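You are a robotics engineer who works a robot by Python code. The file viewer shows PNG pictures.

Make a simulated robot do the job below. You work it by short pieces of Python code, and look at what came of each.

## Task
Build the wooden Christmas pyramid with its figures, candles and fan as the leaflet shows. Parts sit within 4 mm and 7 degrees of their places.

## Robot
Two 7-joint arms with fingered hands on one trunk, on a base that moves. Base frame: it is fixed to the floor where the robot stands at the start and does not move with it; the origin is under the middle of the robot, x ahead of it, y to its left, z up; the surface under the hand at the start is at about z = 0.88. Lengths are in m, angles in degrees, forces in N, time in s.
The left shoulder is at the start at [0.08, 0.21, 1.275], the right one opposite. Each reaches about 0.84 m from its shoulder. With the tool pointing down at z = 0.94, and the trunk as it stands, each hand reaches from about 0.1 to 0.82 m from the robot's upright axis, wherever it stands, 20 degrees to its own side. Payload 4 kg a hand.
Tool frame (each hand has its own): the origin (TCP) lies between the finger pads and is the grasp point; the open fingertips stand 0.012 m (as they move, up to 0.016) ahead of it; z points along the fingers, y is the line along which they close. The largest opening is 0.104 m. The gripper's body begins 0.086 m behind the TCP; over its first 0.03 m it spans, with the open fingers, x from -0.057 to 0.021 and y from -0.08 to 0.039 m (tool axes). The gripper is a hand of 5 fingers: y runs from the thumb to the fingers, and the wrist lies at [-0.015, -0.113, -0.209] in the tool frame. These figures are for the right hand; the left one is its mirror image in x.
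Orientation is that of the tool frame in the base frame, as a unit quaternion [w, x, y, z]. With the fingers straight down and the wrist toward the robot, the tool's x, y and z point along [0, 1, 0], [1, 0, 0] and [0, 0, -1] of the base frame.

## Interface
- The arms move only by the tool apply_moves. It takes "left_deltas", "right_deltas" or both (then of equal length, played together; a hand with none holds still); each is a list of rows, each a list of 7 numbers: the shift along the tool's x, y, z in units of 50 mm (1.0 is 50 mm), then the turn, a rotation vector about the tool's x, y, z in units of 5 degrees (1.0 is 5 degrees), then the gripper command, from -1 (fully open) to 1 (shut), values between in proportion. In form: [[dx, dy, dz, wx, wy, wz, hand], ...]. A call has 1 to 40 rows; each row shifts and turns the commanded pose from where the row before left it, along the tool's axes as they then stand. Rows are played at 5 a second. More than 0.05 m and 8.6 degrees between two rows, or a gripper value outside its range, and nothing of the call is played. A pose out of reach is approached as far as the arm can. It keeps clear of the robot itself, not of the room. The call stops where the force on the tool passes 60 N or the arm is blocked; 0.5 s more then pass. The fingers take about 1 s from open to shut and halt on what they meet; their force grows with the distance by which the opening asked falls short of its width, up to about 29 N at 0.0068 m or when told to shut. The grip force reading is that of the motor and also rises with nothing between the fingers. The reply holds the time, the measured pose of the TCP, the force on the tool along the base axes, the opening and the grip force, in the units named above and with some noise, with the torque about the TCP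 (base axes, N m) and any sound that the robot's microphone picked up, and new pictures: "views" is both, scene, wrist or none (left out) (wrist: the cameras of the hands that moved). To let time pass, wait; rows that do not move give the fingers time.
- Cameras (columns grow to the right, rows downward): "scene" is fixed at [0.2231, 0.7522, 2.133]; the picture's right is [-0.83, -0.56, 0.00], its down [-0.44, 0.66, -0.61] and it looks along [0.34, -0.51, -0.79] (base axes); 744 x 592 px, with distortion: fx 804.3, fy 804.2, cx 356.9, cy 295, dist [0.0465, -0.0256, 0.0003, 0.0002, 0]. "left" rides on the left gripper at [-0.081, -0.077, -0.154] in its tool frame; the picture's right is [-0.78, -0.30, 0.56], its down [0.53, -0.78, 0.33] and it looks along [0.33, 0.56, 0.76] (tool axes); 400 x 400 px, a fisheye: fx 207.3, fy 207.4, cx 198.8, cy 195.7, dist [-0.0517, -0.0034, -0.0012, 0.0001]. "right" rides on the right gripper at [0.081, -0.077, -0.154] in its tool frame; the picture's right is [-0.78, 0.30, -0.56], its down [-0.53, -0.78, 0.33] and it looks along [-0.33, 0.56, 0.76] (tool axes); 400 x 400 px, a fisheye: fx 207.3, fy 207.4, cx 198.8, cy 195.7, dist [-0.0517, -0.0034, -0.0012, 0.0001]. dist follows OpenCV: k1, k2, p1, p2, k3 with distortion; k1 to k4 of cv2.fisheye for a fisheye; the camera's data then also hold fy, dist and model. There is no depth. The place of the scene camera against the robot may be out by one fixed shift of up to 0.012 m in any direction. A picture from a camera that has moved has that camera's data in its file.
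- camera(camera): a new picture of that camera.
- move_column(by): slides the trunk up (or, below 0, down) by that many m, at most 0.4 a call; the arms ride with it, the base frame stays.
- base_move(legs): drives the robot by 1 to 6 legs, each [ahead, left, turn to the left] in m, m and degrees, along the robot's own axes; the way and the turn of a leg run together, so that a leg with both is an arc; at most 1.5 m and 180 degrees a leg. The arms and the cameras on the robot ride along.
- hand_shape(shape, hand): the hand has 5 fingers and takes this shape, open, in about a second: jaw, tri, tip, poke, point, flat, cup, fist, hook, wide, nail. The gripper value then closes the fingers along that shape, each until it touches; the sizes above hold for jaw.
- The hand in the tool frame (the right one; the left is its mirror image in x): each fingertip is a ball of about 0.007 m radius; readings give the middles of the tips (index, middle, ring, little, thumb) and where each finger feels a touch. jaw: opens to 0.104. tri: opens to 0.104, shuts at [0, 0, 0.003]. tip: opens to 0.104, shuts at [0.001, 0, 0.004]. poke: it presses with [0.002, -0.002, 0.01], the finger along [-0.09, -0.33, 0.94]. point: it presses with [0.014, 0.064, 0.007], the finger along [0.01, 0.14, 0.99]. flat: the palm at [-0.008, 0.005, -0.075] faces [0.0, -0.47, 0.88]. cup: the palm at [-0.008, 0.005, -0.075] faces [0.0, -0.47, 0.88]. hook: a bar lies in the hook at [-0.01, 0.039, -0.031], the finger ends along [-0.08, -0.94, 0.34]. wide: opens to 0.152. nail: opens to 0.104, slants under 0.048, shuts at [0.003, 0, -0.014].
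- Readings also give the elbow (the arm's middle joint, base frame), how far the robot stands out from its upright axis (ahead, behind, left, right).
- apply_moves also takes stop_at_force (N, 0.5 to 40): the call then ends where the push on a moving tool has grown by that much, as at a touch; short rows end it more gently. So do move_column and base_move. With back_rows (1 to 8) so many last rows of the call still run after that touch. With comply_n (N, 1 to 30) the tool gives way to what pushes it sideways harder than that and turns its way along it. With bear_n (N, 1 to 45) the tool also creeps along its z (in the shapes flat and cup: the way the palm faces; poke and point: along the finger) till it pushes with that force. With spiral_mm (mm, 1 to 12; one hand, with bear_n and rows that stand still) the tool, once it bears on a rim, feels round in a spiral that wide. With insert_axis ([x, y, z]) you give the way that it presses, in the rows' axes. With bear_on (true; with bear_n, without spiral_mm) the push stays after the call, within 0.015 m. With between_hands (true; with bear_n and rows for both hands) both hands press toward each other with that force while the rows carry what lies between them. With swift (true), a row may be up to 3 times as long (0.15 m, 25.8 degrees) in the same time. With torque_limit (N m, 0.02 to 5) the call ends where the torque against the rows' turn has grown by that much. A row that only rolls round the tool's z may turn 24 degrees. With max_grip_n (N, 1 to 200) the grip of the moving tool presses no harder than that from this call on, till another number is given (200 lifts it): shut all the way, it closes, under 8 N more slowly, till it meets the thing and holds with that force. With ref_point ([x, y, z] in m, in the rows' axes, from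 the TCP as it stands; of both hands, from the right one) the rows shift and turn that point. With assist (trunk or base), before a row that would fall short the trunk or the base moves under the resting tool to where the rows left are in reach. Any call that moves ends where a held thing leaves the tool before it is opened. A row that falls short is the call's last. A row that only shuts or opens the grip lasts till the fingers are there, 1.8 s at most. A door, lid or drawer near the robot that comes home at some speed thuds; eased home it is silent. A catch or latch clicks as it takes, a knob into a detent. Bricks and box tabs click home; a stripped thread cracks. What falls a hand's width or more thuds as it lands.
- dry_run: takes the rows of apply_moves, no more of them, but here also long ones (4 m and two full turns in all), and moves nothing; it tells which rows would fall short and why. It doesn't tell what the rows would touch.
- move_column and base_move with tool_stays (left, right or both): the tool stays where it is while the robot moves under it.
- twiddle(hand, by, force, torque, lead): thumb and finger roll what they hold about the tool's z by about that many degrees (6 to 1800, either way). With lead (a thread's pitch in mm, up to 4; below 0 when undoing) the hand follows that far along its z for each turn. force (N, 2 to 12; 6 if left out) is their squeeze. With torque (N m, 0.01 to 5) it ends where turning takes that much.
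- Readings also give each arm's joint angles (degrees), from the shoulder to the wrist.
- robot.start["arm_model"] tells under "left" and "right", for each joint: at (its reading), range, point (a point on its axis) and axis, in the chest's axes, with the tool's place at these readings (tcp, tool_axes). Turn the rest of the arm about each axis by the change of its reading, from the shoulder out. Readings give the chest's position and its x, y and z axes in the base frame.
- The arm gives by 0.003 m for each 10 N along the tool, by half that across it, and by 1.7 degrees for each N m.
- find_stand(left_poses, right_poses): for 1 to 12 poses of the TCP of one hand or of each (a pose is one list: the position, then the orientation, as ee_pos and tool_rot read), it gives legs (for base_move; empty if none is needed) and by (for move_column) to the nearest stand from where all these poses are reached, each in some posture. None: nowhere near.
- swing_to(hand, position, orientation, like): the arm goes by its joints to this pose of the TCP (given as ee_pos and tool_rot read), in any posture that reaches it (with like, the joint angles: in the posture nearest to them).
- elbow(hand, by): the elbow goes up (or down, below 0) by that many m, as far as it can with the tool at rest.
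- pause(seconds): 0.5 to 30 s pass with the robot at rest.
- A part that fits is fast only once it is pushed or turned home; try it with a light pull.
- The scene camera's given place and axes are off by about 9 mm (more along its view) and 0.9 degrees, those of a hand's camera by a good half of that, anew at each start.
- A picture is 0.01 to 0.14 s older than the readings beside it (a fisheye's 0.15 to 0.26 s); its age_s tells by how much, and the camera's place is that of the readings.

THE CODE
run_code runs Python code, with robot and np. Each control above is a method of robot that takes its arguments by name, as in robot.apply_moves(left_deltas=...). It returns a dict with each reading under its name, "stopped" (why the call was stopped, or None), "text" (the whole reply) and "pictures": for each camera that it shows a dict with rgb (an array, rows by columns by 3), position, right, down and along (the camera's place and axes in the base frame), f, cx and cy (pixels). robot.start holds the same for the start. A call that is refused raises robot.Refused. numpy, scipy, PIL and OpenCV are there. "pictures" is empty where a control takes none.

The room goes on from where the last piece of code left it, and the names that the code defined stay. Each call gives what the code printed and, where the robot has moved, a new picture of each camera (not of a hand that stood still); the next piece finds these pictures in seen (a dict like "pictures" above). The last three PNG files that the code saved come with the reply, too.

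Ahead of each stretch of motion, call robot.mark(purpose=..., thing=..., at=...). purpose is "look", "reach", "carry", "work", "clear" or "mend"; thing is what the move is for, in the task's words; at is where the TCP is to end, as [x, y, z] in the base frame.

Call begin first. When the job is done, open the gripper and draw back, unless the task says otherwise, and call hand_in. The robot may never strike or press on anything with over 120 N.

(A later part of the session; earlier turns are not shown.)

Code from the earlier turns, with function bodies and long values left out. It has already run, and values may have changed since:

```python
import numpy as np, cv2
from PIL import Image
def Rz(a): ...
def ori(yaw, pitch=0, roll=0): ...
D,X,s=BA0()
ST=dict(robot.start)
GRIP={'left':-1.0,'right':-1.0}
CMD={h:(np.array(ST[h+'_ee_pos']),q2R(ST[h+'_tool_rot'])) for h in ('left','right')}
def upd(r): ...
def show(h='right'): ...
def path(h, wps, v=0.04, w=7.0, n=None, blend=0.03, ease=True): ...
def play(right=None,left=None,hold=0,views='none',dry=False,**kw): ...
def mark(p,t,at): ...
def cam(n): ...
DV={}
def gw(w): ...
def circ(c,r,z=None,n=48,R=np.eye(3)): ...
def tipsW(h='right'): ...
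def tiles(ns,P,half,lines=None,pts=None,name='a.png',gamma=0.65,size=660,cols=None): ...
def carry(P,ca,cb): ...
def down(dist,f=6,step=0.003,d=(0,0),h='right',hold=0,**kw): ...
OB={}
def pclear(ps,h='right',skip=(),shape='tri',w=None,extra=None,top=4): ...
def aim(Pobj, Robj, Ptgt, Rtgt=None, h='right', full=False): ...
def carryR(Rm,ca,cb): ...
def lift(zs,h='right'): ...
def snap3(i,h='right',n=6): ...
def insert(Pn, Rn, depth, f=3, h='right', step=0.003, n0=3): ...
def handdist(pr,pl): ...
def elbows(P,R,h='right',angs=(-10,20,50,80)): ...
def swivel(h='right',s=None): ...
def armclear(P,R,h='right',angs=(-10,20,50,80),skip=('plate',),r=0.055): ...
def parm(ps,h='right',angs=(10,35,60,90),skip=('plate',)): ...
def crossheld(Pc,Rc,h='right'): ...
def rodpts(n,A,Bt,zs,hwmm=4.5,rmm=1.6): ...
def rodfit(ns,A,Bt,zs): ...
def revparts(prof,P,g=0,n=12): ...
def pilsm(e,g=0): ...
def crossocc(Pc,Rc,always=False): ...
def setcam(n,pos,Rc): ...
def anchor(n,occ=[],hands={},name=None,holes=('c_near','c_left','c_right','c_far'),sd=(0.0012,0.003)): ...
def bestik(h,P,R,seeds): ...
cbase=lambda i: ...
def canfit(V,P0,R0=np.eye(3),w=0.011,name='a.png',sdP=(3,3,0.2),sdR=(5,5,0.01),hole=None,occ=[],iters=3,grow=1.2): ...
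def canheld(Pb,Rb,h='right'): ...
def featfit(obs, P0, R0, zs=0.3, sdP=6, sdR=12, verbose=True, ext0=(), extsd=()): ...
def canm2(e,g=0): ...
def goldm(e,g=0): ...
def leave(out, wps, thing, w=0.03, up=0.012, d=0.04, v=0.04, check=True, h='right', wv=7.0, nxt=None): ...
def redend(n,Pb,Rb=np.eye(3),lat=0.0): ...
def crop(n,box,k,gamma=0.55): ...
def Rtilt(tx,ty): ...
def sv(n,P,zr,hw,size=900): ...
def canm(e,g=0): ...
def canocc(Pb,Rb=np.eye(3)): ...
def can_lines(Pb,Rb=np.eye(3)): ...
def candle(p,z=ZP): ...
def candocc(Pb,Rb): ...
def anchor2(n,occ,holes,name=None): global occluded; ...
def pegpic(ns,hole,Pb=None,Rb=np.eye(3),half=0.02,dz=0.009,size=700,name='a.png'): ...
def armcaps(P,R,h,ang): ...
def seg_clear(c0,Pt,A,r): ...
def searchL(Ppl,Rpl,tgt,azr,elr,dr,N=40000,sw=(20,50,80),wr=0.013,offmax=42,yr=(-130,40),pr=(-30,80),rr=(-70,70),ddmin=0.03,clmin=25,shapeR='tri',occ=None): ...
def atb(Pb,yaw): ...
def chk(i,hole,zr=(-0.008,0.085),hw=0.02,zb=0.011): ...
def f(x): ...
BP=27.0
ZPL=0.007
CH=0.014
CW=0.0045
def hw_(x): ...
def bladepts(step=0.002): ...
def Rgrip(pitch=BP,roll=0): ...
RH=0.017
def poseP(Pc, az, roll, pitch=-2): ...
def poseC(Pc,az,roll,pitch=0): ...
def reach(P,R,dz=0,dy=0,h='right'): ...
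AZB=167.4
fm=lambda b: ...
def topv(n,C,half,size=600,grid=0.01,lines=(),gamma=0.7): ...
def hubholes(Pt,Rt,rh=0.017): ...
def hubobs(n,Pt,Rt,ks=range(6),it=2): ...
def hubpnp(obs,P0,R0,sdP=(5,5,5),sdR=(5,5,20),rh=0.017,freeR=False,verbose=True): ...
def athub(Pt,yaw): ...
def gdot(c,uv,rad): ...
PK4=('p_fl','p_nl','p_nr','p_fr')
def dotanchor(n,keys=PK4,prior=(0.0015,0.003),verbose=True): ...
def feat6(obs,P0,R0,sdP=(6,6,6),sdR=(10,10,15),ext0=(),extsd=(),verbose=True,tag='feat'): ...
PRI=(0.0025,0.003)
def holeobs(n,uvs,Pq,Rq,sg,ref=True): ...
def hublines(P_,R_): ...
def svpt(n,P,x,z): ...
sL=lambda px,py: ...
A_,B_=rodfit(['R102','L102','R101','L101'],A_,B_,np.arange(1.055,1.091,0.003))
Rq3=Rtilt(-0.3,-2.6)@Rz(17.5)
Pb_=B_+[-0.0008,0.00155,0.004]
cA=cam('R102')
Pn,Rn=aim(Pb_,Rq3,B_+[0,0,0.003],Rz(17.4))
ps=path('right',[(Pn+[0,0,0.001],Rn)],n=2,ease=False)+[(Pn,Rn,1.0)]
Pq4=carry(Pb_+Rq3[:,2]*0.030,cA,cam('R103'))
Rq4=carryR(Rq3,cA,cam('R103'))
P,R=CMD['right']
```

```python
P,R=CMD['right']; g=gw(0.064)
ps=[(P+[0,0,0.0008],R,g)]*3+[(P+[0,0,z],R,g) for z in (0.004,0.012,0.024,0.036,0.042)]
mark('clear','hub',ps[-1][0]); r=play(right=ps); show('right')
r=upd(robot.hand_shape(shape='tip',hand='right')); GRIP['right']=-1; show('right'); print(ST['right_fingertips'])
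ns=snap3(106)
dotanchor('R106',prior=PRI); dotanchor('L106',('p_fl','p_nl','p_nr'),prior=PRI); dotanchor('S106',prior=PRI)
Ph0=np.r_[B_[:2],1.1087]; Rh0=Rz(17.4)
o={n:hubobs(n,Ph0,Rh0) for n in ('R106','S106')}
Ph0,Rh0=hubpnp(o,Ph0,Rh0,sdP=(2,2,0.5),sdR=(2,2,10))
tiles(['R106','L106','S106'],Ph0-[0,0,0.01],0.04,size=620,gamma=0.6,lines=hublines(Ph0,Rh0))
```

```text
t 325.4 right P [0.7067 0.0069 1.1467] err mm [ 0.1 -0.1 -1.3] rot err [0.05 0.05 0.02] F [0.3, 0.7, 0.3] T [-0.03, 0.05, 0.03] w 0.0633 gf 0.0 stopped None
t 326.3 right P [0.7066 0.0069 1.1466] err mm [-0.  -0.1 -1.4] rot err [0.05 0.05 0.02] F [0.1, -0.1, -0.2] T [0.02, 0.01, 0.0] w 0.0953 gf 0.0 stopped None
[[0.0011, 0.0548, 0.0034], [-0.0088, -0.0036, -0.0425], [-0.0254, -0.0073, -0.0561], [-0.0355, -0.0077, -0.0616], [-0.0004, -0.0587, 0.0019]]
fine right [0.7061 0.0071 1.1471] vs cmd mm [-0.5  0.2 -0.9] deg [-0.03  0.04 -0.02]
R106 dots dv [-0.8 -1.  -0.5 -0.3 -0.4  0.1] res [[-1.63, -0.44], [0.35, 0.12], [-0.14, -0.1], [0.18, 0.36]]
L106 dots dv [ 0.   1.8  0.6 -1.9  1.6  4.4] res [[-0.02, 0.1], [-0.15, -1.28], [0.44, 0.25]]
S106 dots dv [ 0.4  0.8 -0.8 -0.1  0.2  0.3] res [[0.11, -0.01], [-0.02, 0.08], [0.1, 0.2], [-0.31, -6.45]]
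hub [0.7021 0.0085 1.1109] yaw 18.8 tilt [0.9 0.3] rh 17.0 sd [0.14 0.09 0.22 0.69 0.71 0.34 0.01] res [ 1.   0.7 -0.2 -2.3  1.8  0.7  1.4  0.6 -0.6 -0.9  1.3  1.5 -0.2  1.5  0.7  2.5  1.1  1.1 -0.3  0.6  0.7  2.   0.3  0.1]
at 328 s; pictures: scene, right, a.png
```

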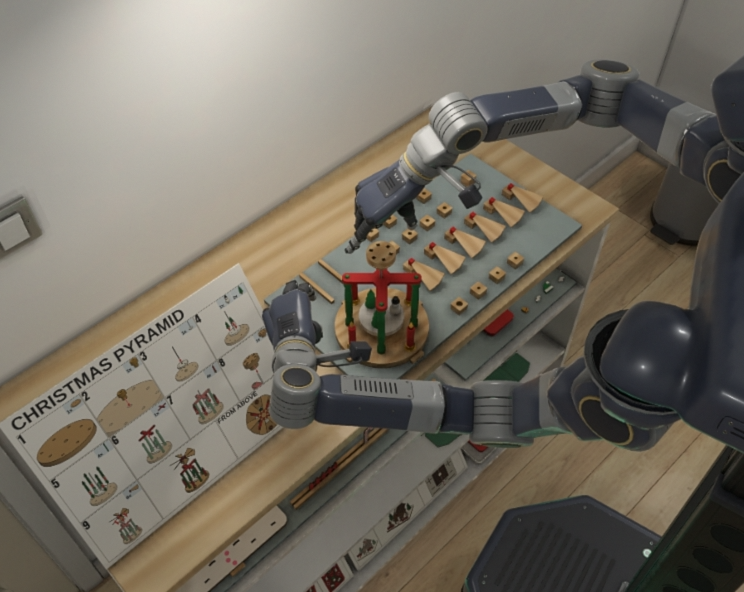

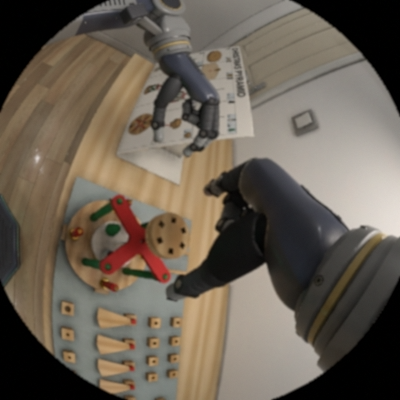

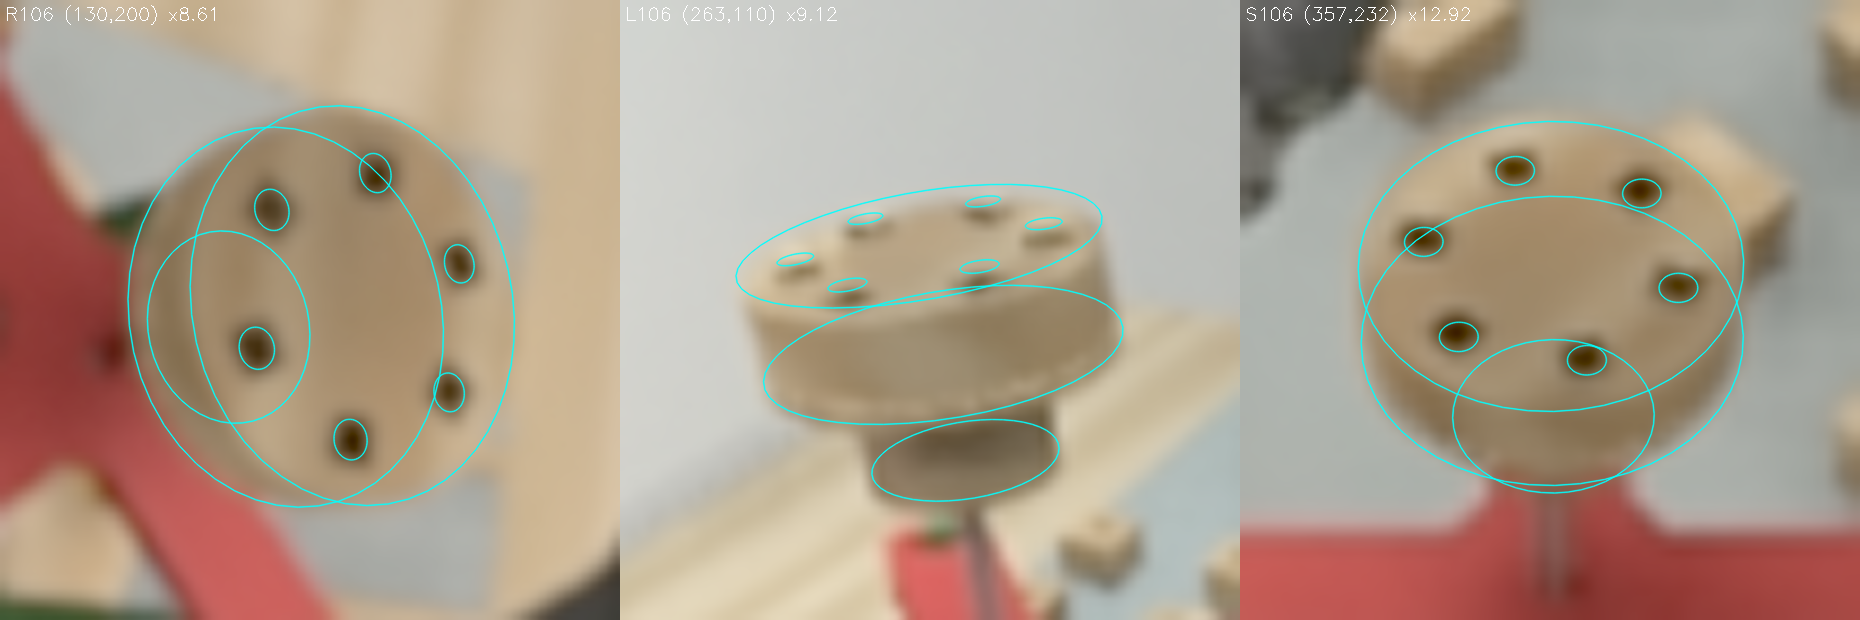

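```python
HUB=(np.array([0.7021,0.0085,1.1105]),Rz(18.8))
OB['hub']=[(HUB[0][0],HUB[0][1],1.095,1.111,0.025),(HUB[0][0],HUB[0][1],1.08,1.095,0.0135)]
BL=[np.r_[(X['bl1']+(X['bl5']-X['bl1'])*i/4)[:2]+[0.0006,-0.0003],0.9065] for i in range(6)]
Pg,Rg=poseC(BL[0],AZB,8); Ppre=Pg+[0,0,0.020]
ps=path('right',[(np.array([0.735,-0.10,1.14]),ori(68,0,-2),gw(0.045)),(np.array([0.733,-0.152,1.05]),Rg,gw(0.028)),(Ppre,Rg,gw(0.026))],v=0.035,blend=0.04)
print(len(ps),pclear(ps,shape='tip',top=6),parm(ps)); print(play(right=ps,dry=True))
mark('reach','fan blade',Pg); r=play(right=ps,hold=4); show('right'); print(ST['right_fingertips'],ST['right_joint angles'])
ns=snap3(107)
def bladeverts(): 
    c_,s_=np.cos(np.radians(BP)),np.sin(np.radians(BP)); v=lambda x,y:np.array([x,y*c_,ZPL+y*s_])
    return dict(A=v(0.0685,-0.022),M=v(0.0735,0),B=v(0.0685,0.022),a=v(0.0045,-0.00475),b=v(0.0045,0.00475),C=np.array([0,0,CH]))
def bladelines(P_,R_,peg=0.008):
    V=bladeverts(); sq=lambda z,a:np.array([[a,a,z],[-a,a,z],[-a,-a,z],[a,-a,z],[a,a,z]])
    return [np.array([V[k] for k in 'aAMBb'])@R_.T+P_,sq(CH,CW)@R_.T+P_,sq(0,CW)@R_.T+P_,sq(-peg,0.002)@R_.T+P_]
tiles(['R107'],BL[0]+Rz(AZB)@[0.025,0,0.01],0.06,size=900,gamma=0.6,lines=bladelines(BL[0],Rz(AZB))[:3])
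```

```text
12 [(9.5, 'blade1', 'thumb', 11), (21.8, 'hub', 'index', 2), (23.4, 'blade2', 'thumb', 11), (38.4, 'spindle', 'index', 2), (39.9, 'table', 'thumb', 11), (47.8, 'st_c1', 'thumb', 11)] (163, 'blade3', 10, 11)
every row is in reach
right fingertips at the last pose, as now bent (base frame): [[0.744, -0.097, 0.936], [0.747, -0.156, 0.985], [0.763, -0.164, 0.992], [0.774, -0.168, 0.996], [0.719, -0.209, 0.938]]
t 334.3 right P [ 0.7345 -0.1494  0.9409] err mm [0.6 0.3 1.1] rot err [-0.08  0.09 -0.18] F [0.5, 0.3, 0.4] T [0.0, 0.02, 0.01] w 0.0242 gf 0.1 stopped None
[[-0.0001, 0.0199, 0.0041], [-0.0093, -0.003, -0.0475], [-0.0253, -0.0076, -0.0541], [-0.0355, -0.0077, -0.0616], [-0.0005, -0.0209, 0.0026]] [25.8, 60.0, -71.1, 37.8, 95.9, -71.9, -74.8]
fine right [ 0.7346 -0.1491  0.941 ] vs cmd mm [0.6 0.6 1.2] deg [-0.13  0.13 -0.13]
at 334 s; pictures: scene, right, a.png
```

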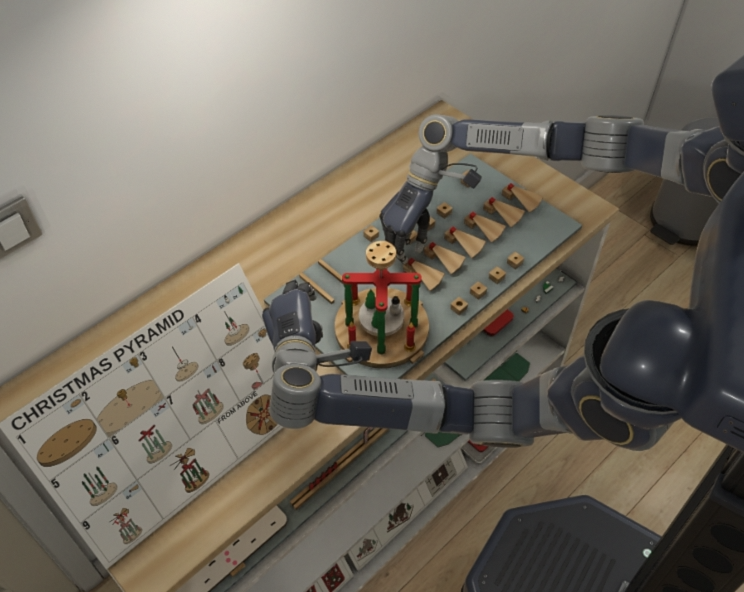

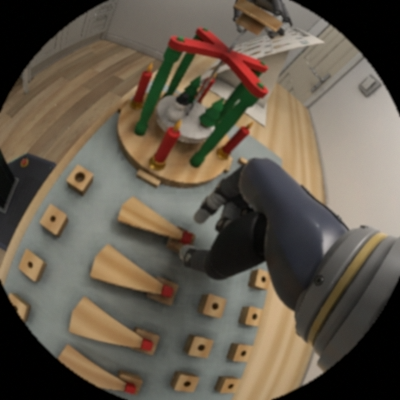

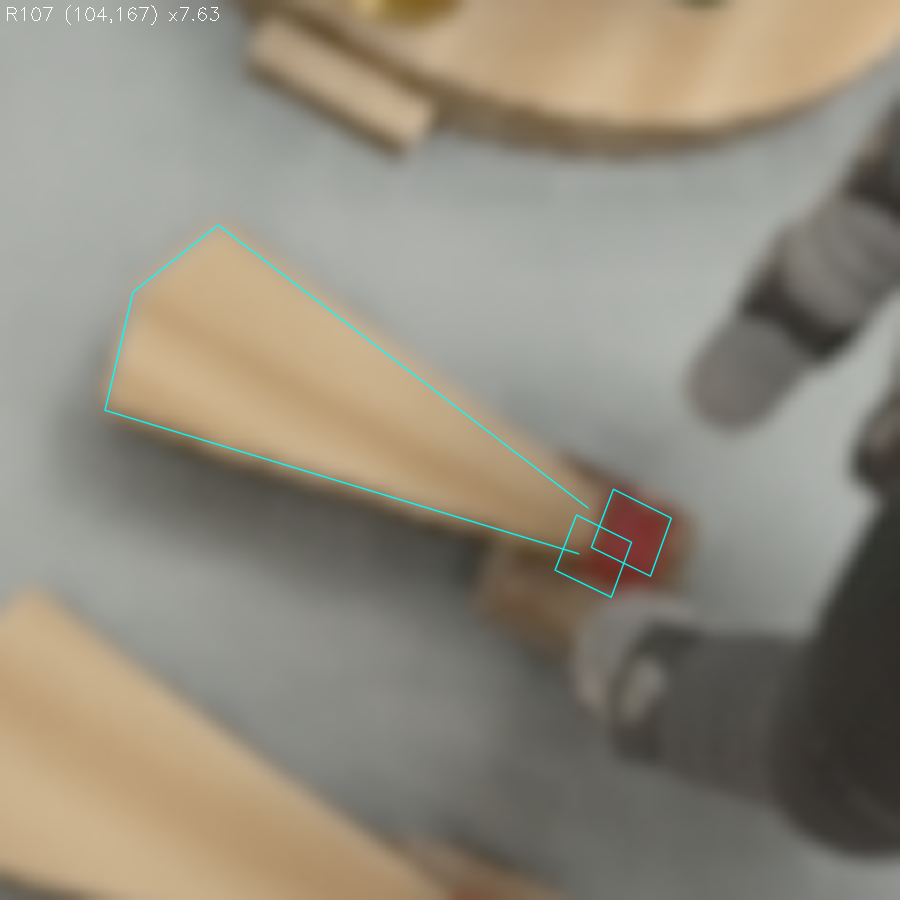

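```python
L=sum([bladelines(BL[i],Rz(AZB))[:3] for i in range(4)],[])
tiles(['R107'],BL[1]+Rz(AZB)@[0.03,0.025,0.01],0.075,size=1100,gamma=0.6,lines=L)
tiles(['R107','R97','R90'],BL[2]+[0,0,0.007],0.02,size=620,gamma=0.6,lines=L,name='b.png')
tiles(['R107','R97','R98'],BL[1]+[0,0,0.007],0.02,size=620,gamma=0.6,lines=L,name='c.png')
```

```text
at 334 s; pictures: a.png, b.png, c.png
```

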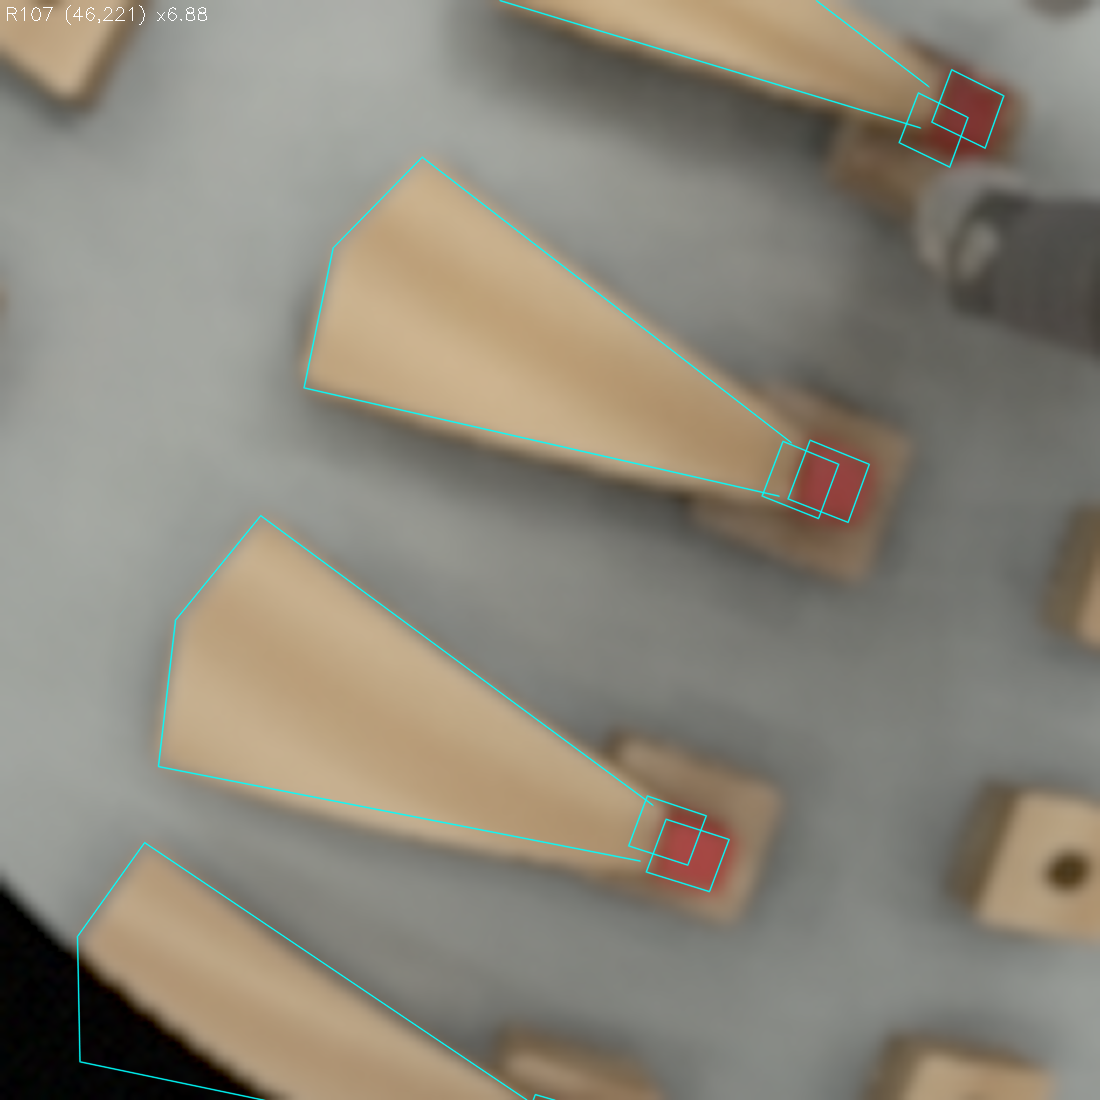

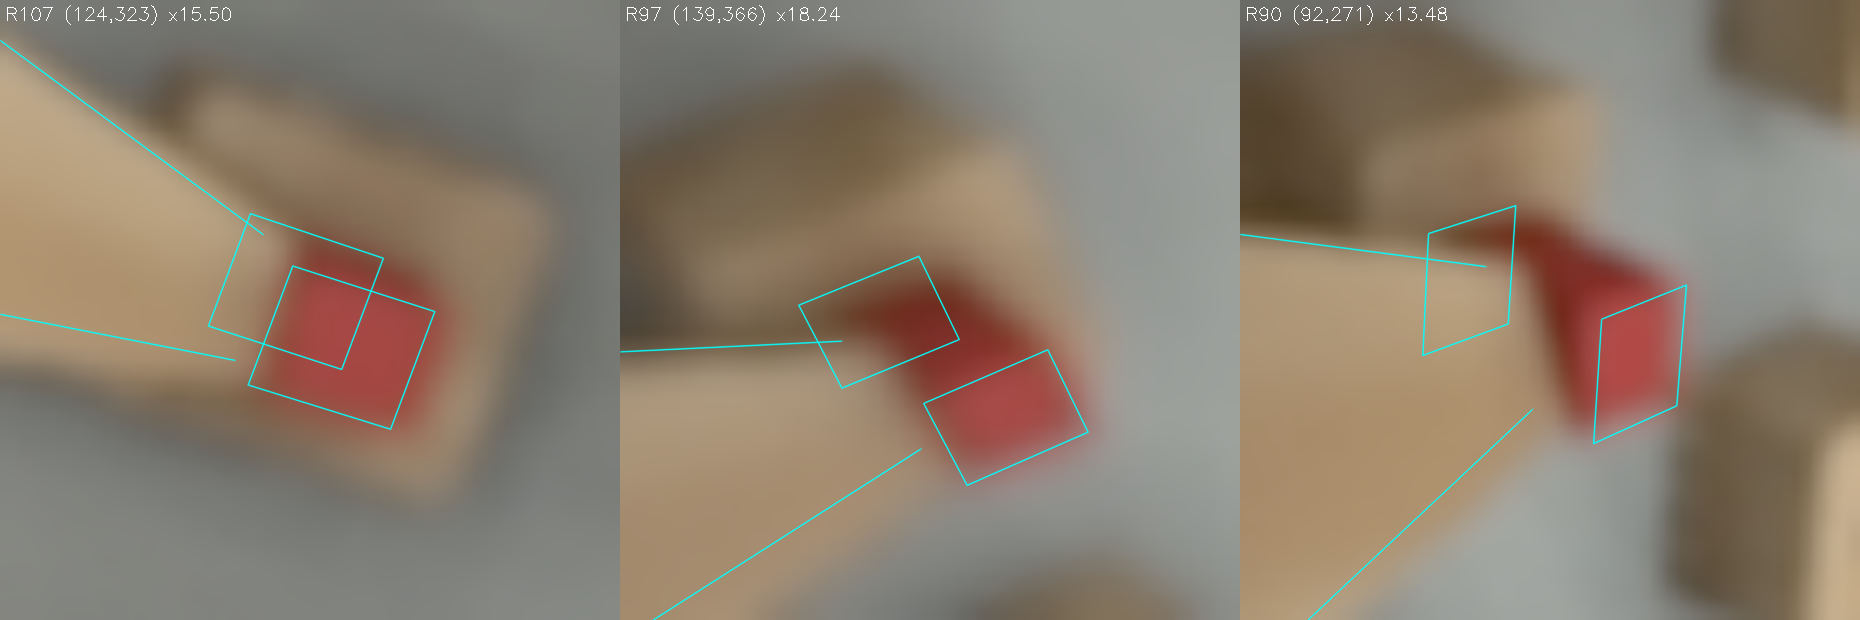

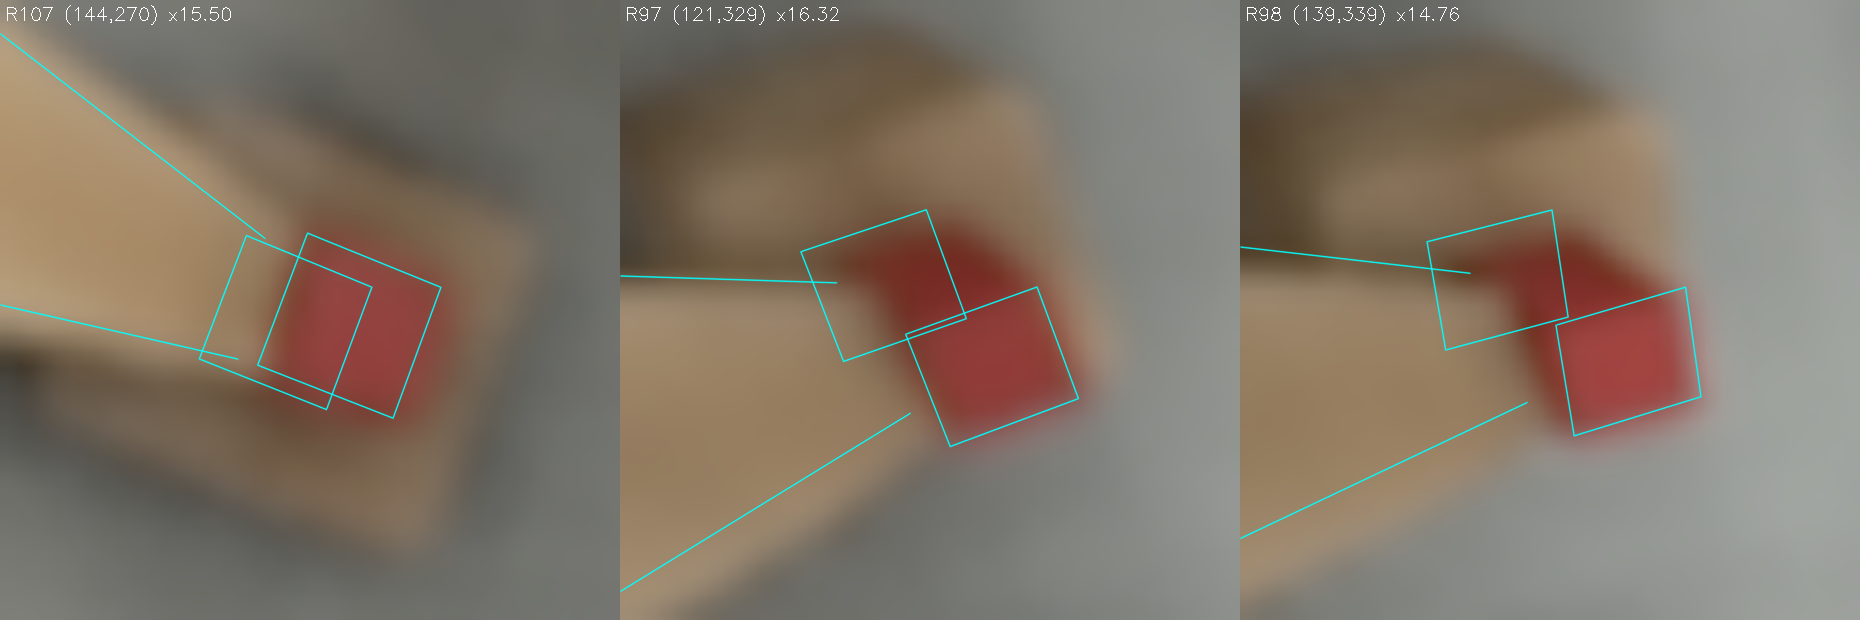

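```python
CW=0.005
def hw_(x): return 0.006+(0.022-0.006)*(x-0.005)/0.0635
def bladeverts(): 
    c_,s_=np.cos(np.radians(BP)),np.sin(np.radians(BP)); v=lambda x,y:np.array([x,y*c_,ZPL+y*s_])
    return dict(A=v(0.0685,-0.022),M=v(0.0735,0),B=v(0.0685,0.022),a=v(0.005,-0.006),b=v(0.005,0.006),C=np.array([0,0,CH]))
CH=0.013; ZPL=0.0075
Pg=BL[0]+Rz(AZB)@[-0.0007,0,0]+[0,0,0.0095]-Rg@np.array([-0.0003,-0.0005,0.0034])
ps=path('right',[(Pg+[0,0,0.012],Rg),(Pg,Rg)],v=0.008,blend=0.004)
print(len(ps),play(right=ps,dry=True)[:40])
mark('reach','fan blade',Pg); r=play(right=ps,hold=3); show('right'); print(ST['right_joint angles'])
ns=snap3(108); print(tipsW('right')[[0,4]]-BL[0], (tipsW('right')[[0,4]]-BL[0])@Rz(AZB))
tiles(['R108'],BL[0]+Rz(AZB)@[0.0,0,0.01],0.03,size=800,gamma=0.5,lines=bladelines(BL[0],Rz(AZB))[:2]+[circ(t,0.007) for t in tipsW('right')[[0,4]]])
```

```text
5 every row is in reach
right fingertips a
t 336.0 right P [ 0.7323 -0.1496  0.9184] err mm [-1.1 -0.6 -1. ] rot err [-0.08  0.09 -0.18] F [0.2, -0.3, 0.6] T [0.01, -0.03, 0.01] w 0.0242 gf 0.1 stopped None
[24.5, 58.2, -70.4, 34.5, 95.7, -70.6, -77.8]
fine right [ 0.7326 -0.1496  0.9188] vs cmd mm [-0.8 -0.6 -0.6] deg [-0.08  0.1  -0.15]
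[[ 0.0041  0.0193  0.0082]
 [-0.0043 -0.0207  0.0097]] [[ 0.0002 -0.0197  0.0082]
 [-0.0003  0.0211  0.0097]]
at 336 s; pictures: scene, right, a.png
```

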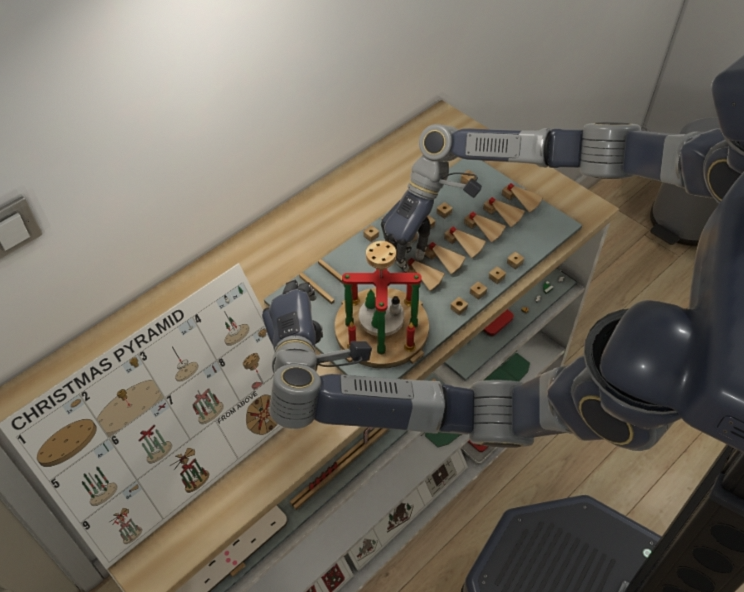

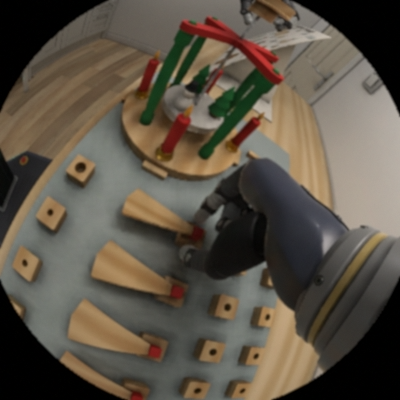

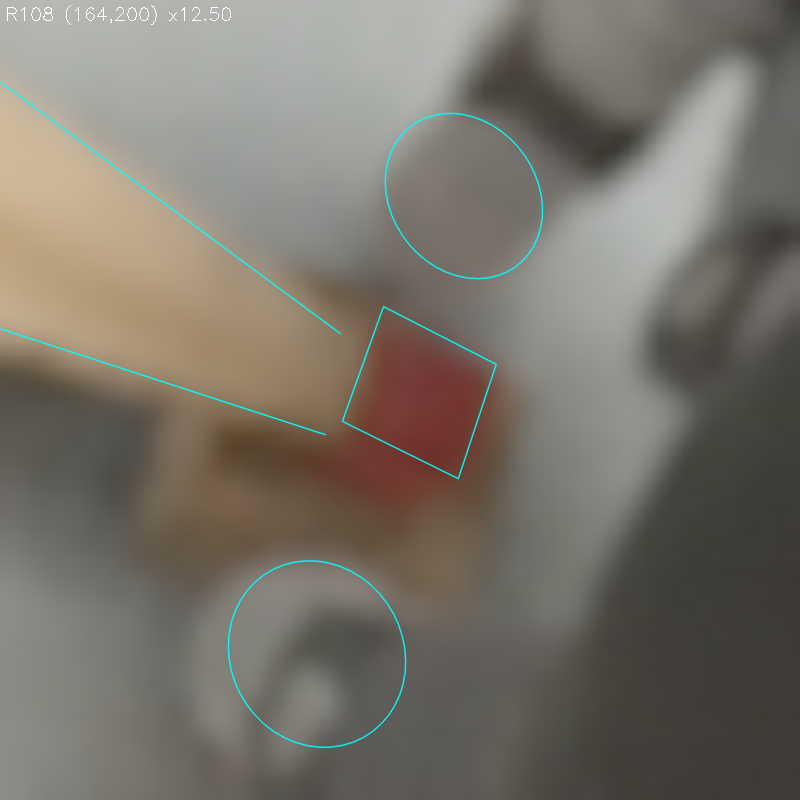

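```python
P,R=CMD['right']; Pg=P+Rz(AZB)@[-0.0012,-0.0003,0.0005]
ps=[(Pg,R,gw(0.02)),(Pg,R,1.0)]
r=play(right=ps,hold=5,max_grip_n=9); show('right'); print(ST['right_fingertips'],ST['right_touch'])
ns=snap3(109); print((tipsW('right')[[0,4]]-BL[0])@Rz(AZB))
tiles(['R109'],BL[0]+Rz(AZB)@[0.025,0,0.01],0.06,size=900,gamma=0.5,lines=bladelines(BL[0],Rz(AZB))[:2])
```

```text
t 338.4 right P [ 0.7332 -0.1478  0.9196] err mm [-0.6  1.8  0.3] rot err [ 0.01 -0.01  0.09] F [0.9, 2.5, 0.4] T [0.04, -0.03, 0.0] w 0.0069 gf 8.9 stopped None
[[0.0008, 0.0115, 0.0038], [-0.0079, -0.003, -0.0577], [-0.0243, -0.0052, -0.0634], [-0.036, -0.0061, -0.0701], [0.0007, -0.0114, 0.003]] [[-0.0028, 0.0108, 0.01], None, None, None, [-0.0036, -0.0094, 0.0069]]
fine right [ 0.7328 -0.1482  0.9193] vs cmd mm [-1.   1.4  0.1] deg [ 0.04 -0.02 -0.  ]
[[ 0.0012 -0.0127  0.0092]
 [ 0.001   0.0102  0.01  ]]
at 338 s; pictures: scene, right, a.png
```

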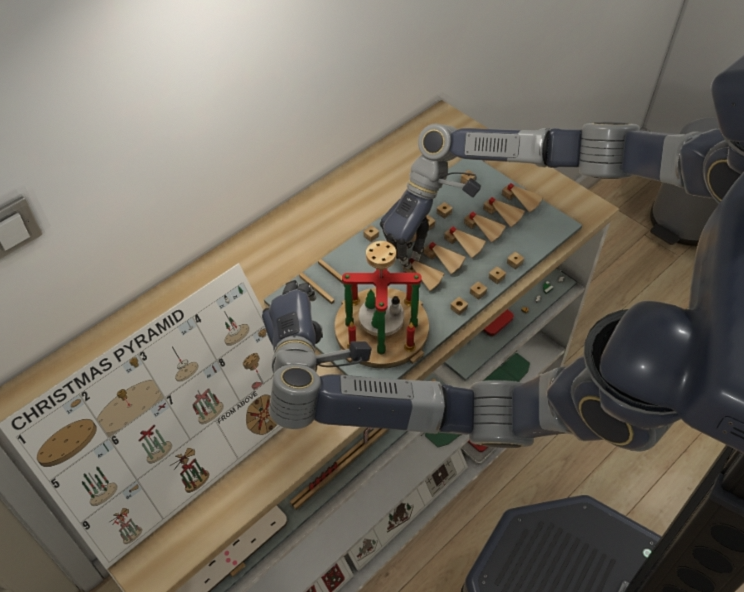

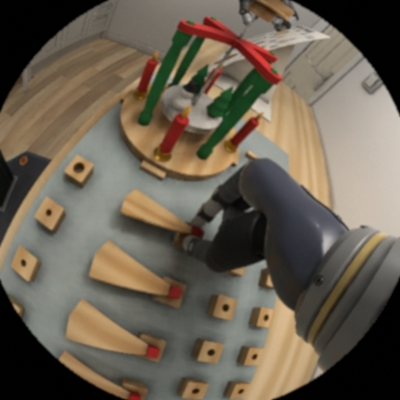

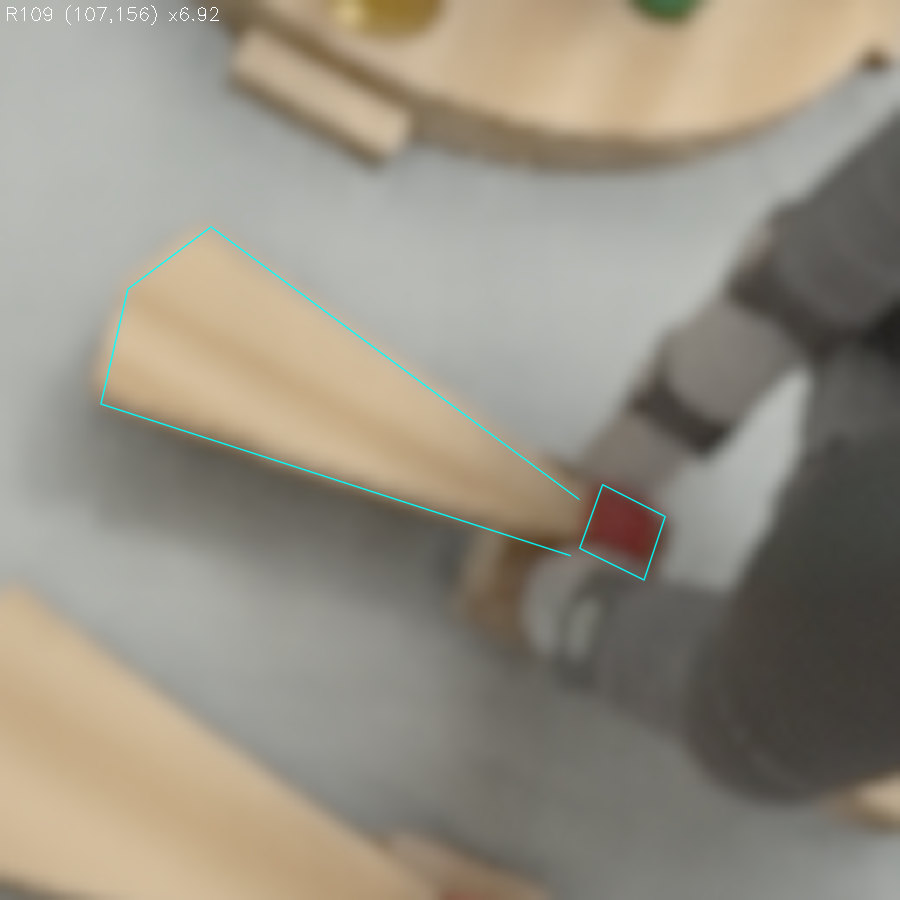

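```python
P,R=CMD['right']; Pg=P+Rz(AZB)@[-0.0007,0.0006,0.0032]
mark('mend','fan blade',Pg)
ps=[(P,R,gw(0.018)),(P+(Pg-P)*0.6,R,gw(0.018)),(Pg,R,gw(0.018)),(Pg,R,gw(0.018)),(Pg,R,1.0)]
r=play(right=ps,hold=4,max_grip_n=9); show('right'); print(ST['right_fingertips'],ST['right_touch'])
ns=snap3(110); print((tipsW('right')[[0,4]]-BL[0])@Rz(AZB))
tiles(['R110'],BL[0]+Rz(AZB)@[0.025,0,0.01],0.06,size=900,gamma=0.5,lines=bladelines(BL[0],Rz(AZB))[:2])
```

```text
t 341.7 right P [ 0.7326 -0.1499  0.9223] err mm [-0.7 -1.  -0.2] rot err [-0.03  0.01 -0.02] F [-0.3, 0.8, -0.5] T [0.0, 0.02, -0.02] w 0.0056 gf 8.7 stopped None
[[0.0011, 0.0101, 0.0039], [-0.0081, -0.0038, -0.0566], [-0.0243, -0.0052, -0.0634], [-0.0364, -0.0074, -0.0689], [0.0003, -0.0107, 0.0029]] [[0.0011, 0.0057, 0.004], None, None, None, [0.0003, -0.0048, 0.0033]]
fine right [ 0.7327 -0.1505  0.9223] vs cmd mm [-0.6 -1.5 -0.2] deg [-0.03  0.05 -0.02]
[[ 0.001  -0.0091  0.0121]
 [ 0.0002  0.0117  0.013 ]]
at 342 s; pictures: scene, right, a.png
```

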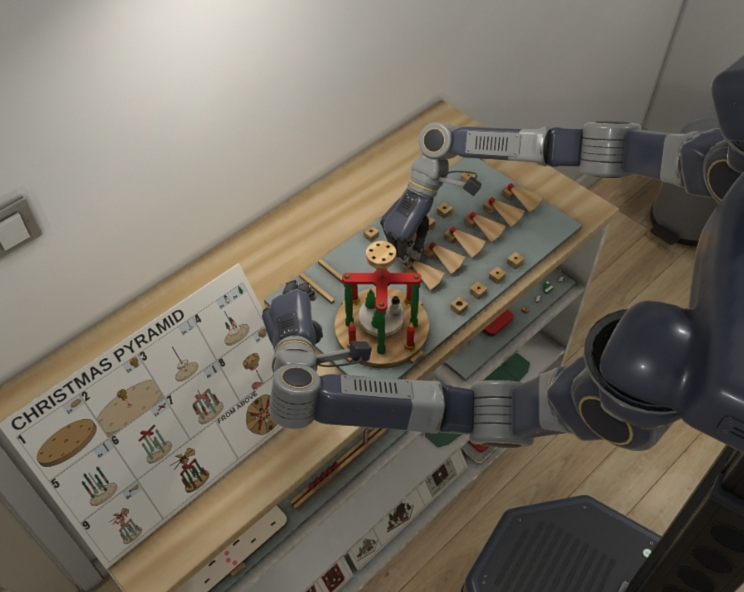

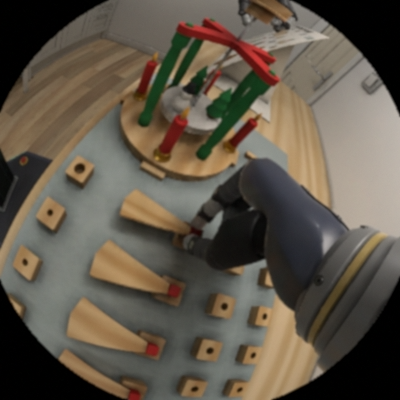

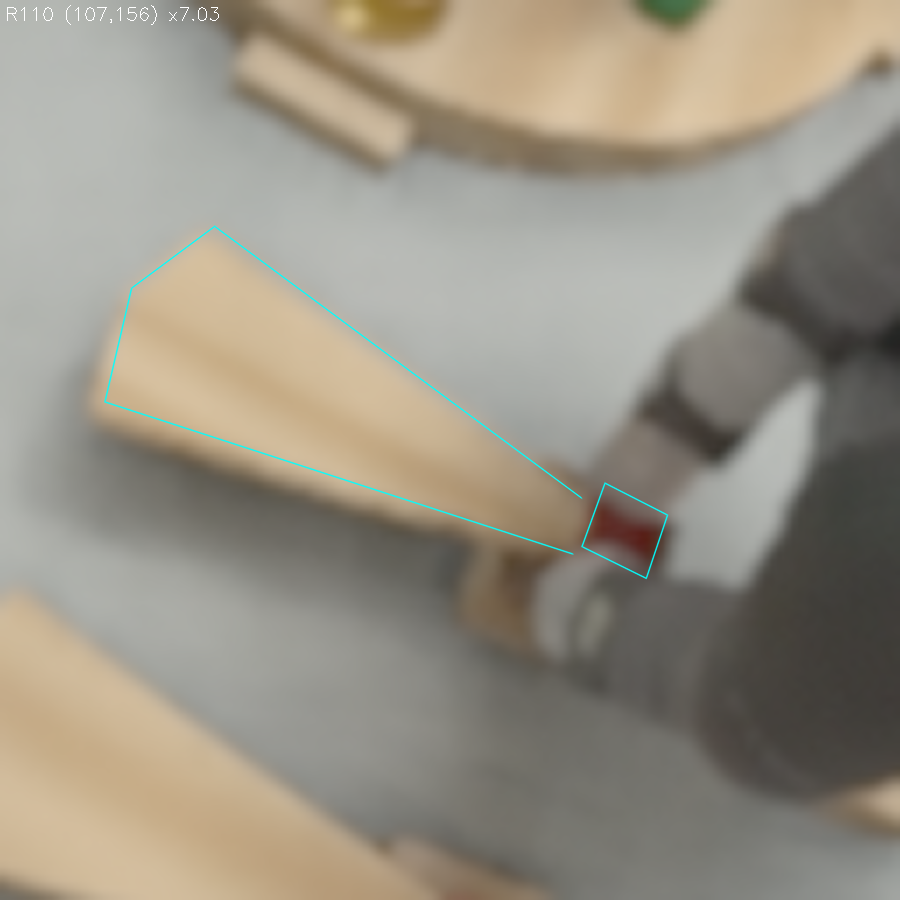

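```python
mark('carry','fan blade',HUB[0]+[0.016,0.005,0.016])
P,R=CMD['right']; Pc0=BL[0]+Rz(AZB)@[0,0.0012,0.0005]; blT=(R.T@(Pc0-P),R.T@Rz(AZB)); OB.pop('blade1',None)
r=play(right=lift([0.002,0.005,0.009,0.015,0.024,0.035]),hold=2); show('right'); print(ST['right_fingertips'],ST['right_touch'])
ns=snap3(111); P,R=CMD['right']
tiles(['R111','S111','L111'],P+R@blT[0]+Rz(AZB)@[0.025,0,0.005],0.06,size=620,gamma=0.55,lines=bladelines(P+R@blT[0],R@blT[1]))
```

```text
t 343.4 right P [ 0.7339 -0.1503  0.9568] err mm [ 1.2  0.2 -0.5] rot err [-0.01 -0.04 -0.  ] F [0.4, 0.1, -0.2] T [0.04, 0.03, 0.01] w 0.0055 gf 8.5 stopped None
[[0.0011, 0.0101, 0.0039], [-0.0078, -0.0029, -0.0585], [-0.0245, -0.0048, -0.065], [-0.0366, -0.0057, -0.0715], [0.0003, -0.0107, 0.0029]] [[0.0004, 0.0063, 0.004], None, None, None, [0.0001, -0.004, 0.0025]]
fine right [ 0.7329 -0.1512  0.9569] vs cmd mm [ 0.1 -0.7 -0.4] deg [-0.01 -0.06 -0.02]
at 343 s; pictures: scene, right, a.png
```

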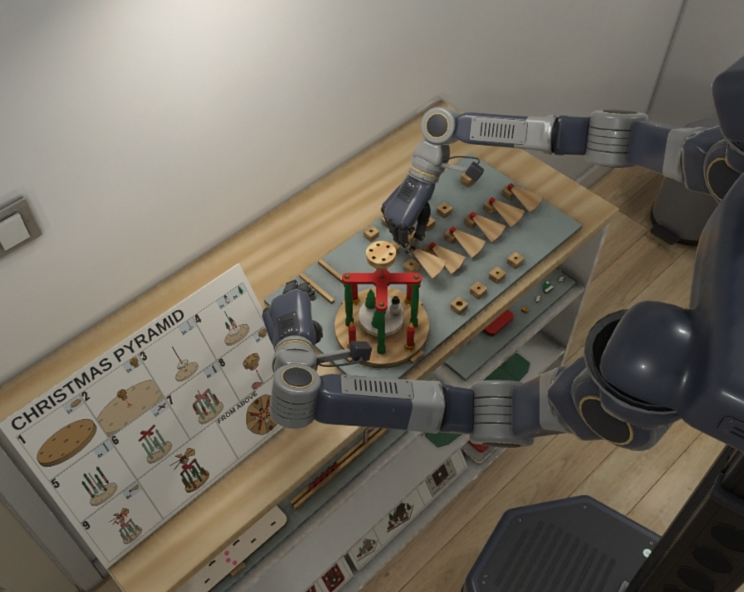

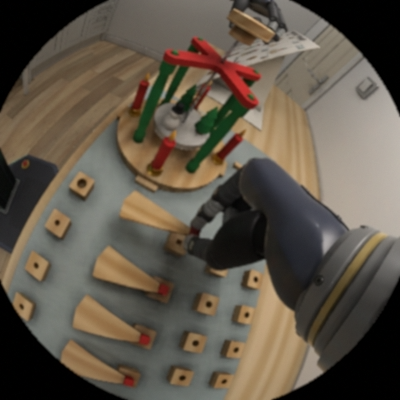

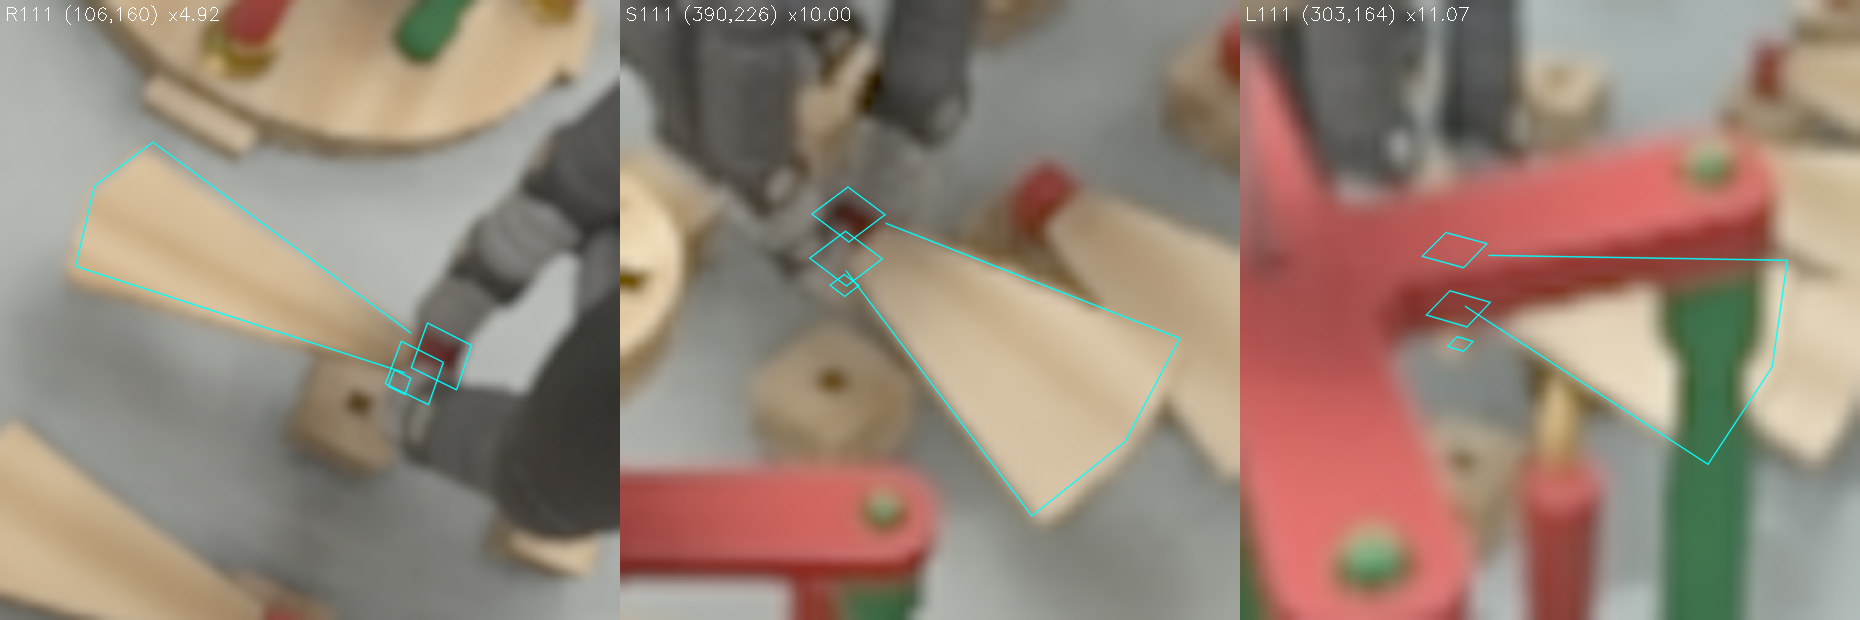

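```python
BQ=bladepts(0.006); BQs=np.vstack([BQ[::2],[[0,0,-0.004],[0,0,-0.008]]])
def blex(): return (BQs@blT[1].T+blT[0],np.full(len(BQs),0.002))
def atbl(Pc,az,Rt=np.eye(3)):
    Rn=Rt@Rz(az)@blT[1].T; return np.array(Pc)-Rn@blT[0],Rn
def holeof(az): return HUB[0]+Rz(az)[:,0]*RH
azT=18.8; Pc_=holeof(azT)
wps=[atbl([0.728,-0.15,1.09],150),atbl([0.715,-0.09,1.15],105),atbl([0.715,-0.005,1.155],45),atbl(Pc_+[0,0,0.034],azT),atbl(Pc_+[0,0,0.020],azT)]
ps=path('right',wps,v=0.03,w=7,blend=0.03)
print(len(ps),pclear(ps,shape='tip',w=0.008,extra=blex(),top=5),parm(ps),handdist(ps,[CMD['left']]))
print(play(right=ps,dry=True))
```

```text
27 [(9.5, 'hub', 'held', 26), (22.8, 'spindle', 'held', 26), (36.6, 'blade2', 'held', 0), (44.0, 'c_right', 'held', 1), (45.9, 'table', 'held', 0)] (153, 'hub', 10, 26) [239, 232, 226, 223, 223, 225, 223, 218, 214, 210, 207, 203, 199, 194, 188, 183, 177, 172, 162, 150, 139, 129, 120, 111, 103, 97, 93]
every row is in reach
right fingertips at the last pose, as now bent (base frame): [[0.721, 0.005, 1.142], [0.7, 0.011, 1.203], [0.683, 0.007, 1.207], [0.671, 0.003, 1.211], [0.714, 0.023, 1.143]]
at 343 s; pictures: scene
```

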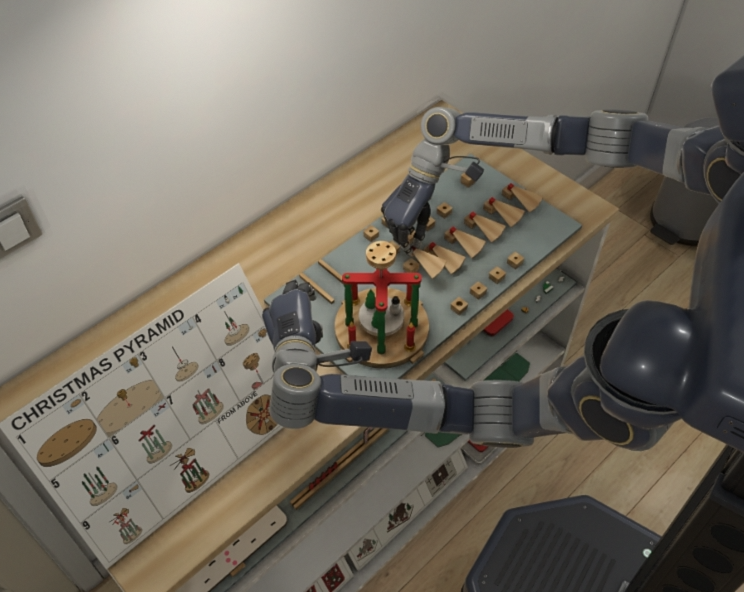

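```python
mark('carry','fan blade',atbl(Pc_,azT)[0])
r=play(right=ps,hold=4); show('right'); print(ST['right_fingertips'],ST['right_touch'],ST['right_joint angles'])
ns=snap3(112); P,R=CMD['right']; Pb,Rb=P+R@blT[0],R@blT[1]
for n in ns: 
    try: dotanchor(n,{'R':PK4,'L':('p_fl','p_nl','p_nr'),'S':('p_fl','p_nl','p_nr')}[n[0]],prior=PRI)
    except Exception as e: print(n,e)
tiles(['R112','L112'],Pb+Rz(azT)@[0.018,0,-0.005],0.062,size=900,gamma=0.55,lines=bladelines(Pb,Rb)+hublines(*HUB)[3:])
```

```text
t 350.4 right P [0.7157 0.0149 1.146 ] err mm [-2.   1.3  0.2] rot err [-0.28 -0.09  0.4 ] F [-0.9, 1.0, 0.4] T [0.0, 0.0, -0.01] w 0.0055 gf 9.4 stopped None
[[0.0011, 0.0101, 0.0039], [-0.0078, -0.0029, -0.0585], [-0.0245, -0.0048, -0.065], [-0.0366, -0.0057, -0.0715], [0.0003, -0.0107, 0.0029]] [[0.0008, 0.0058, 0.0035], None, None, None, [0.0002, -0.0042, 0.0029]] [-9.8, 89.3, -90.5, 58.2, 58.3, -111.8, 135.8]
fine right [0.7161 0.0133 1.1458] vs cmd mm [-1.6 -0.3 -0. ] deg [-0.33 -0.12  0.4 ]
R112 dots dv [-0.1  0.7  0.4  0.5 -0.4  0.3] res [[0.04, 0.02], [-0.04, 0.33], [-0.37, -1.17], [0.27, 0.0]]
L112 dots dv [-0.6  1.1  0.7 -1.8  1.5  2.9] res [[-0.02, 0.12], [-0.18, -0.88], [0.63, 0.18]]
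S112 dots dv [ 0.1  0.2 -0.2 -0.6  0.5  1.3] res [[-0.01, -0.02], [-0.08, -0.04], [0.09, 0.07]]
at 350 s; pictures: scene, right, a.png
```

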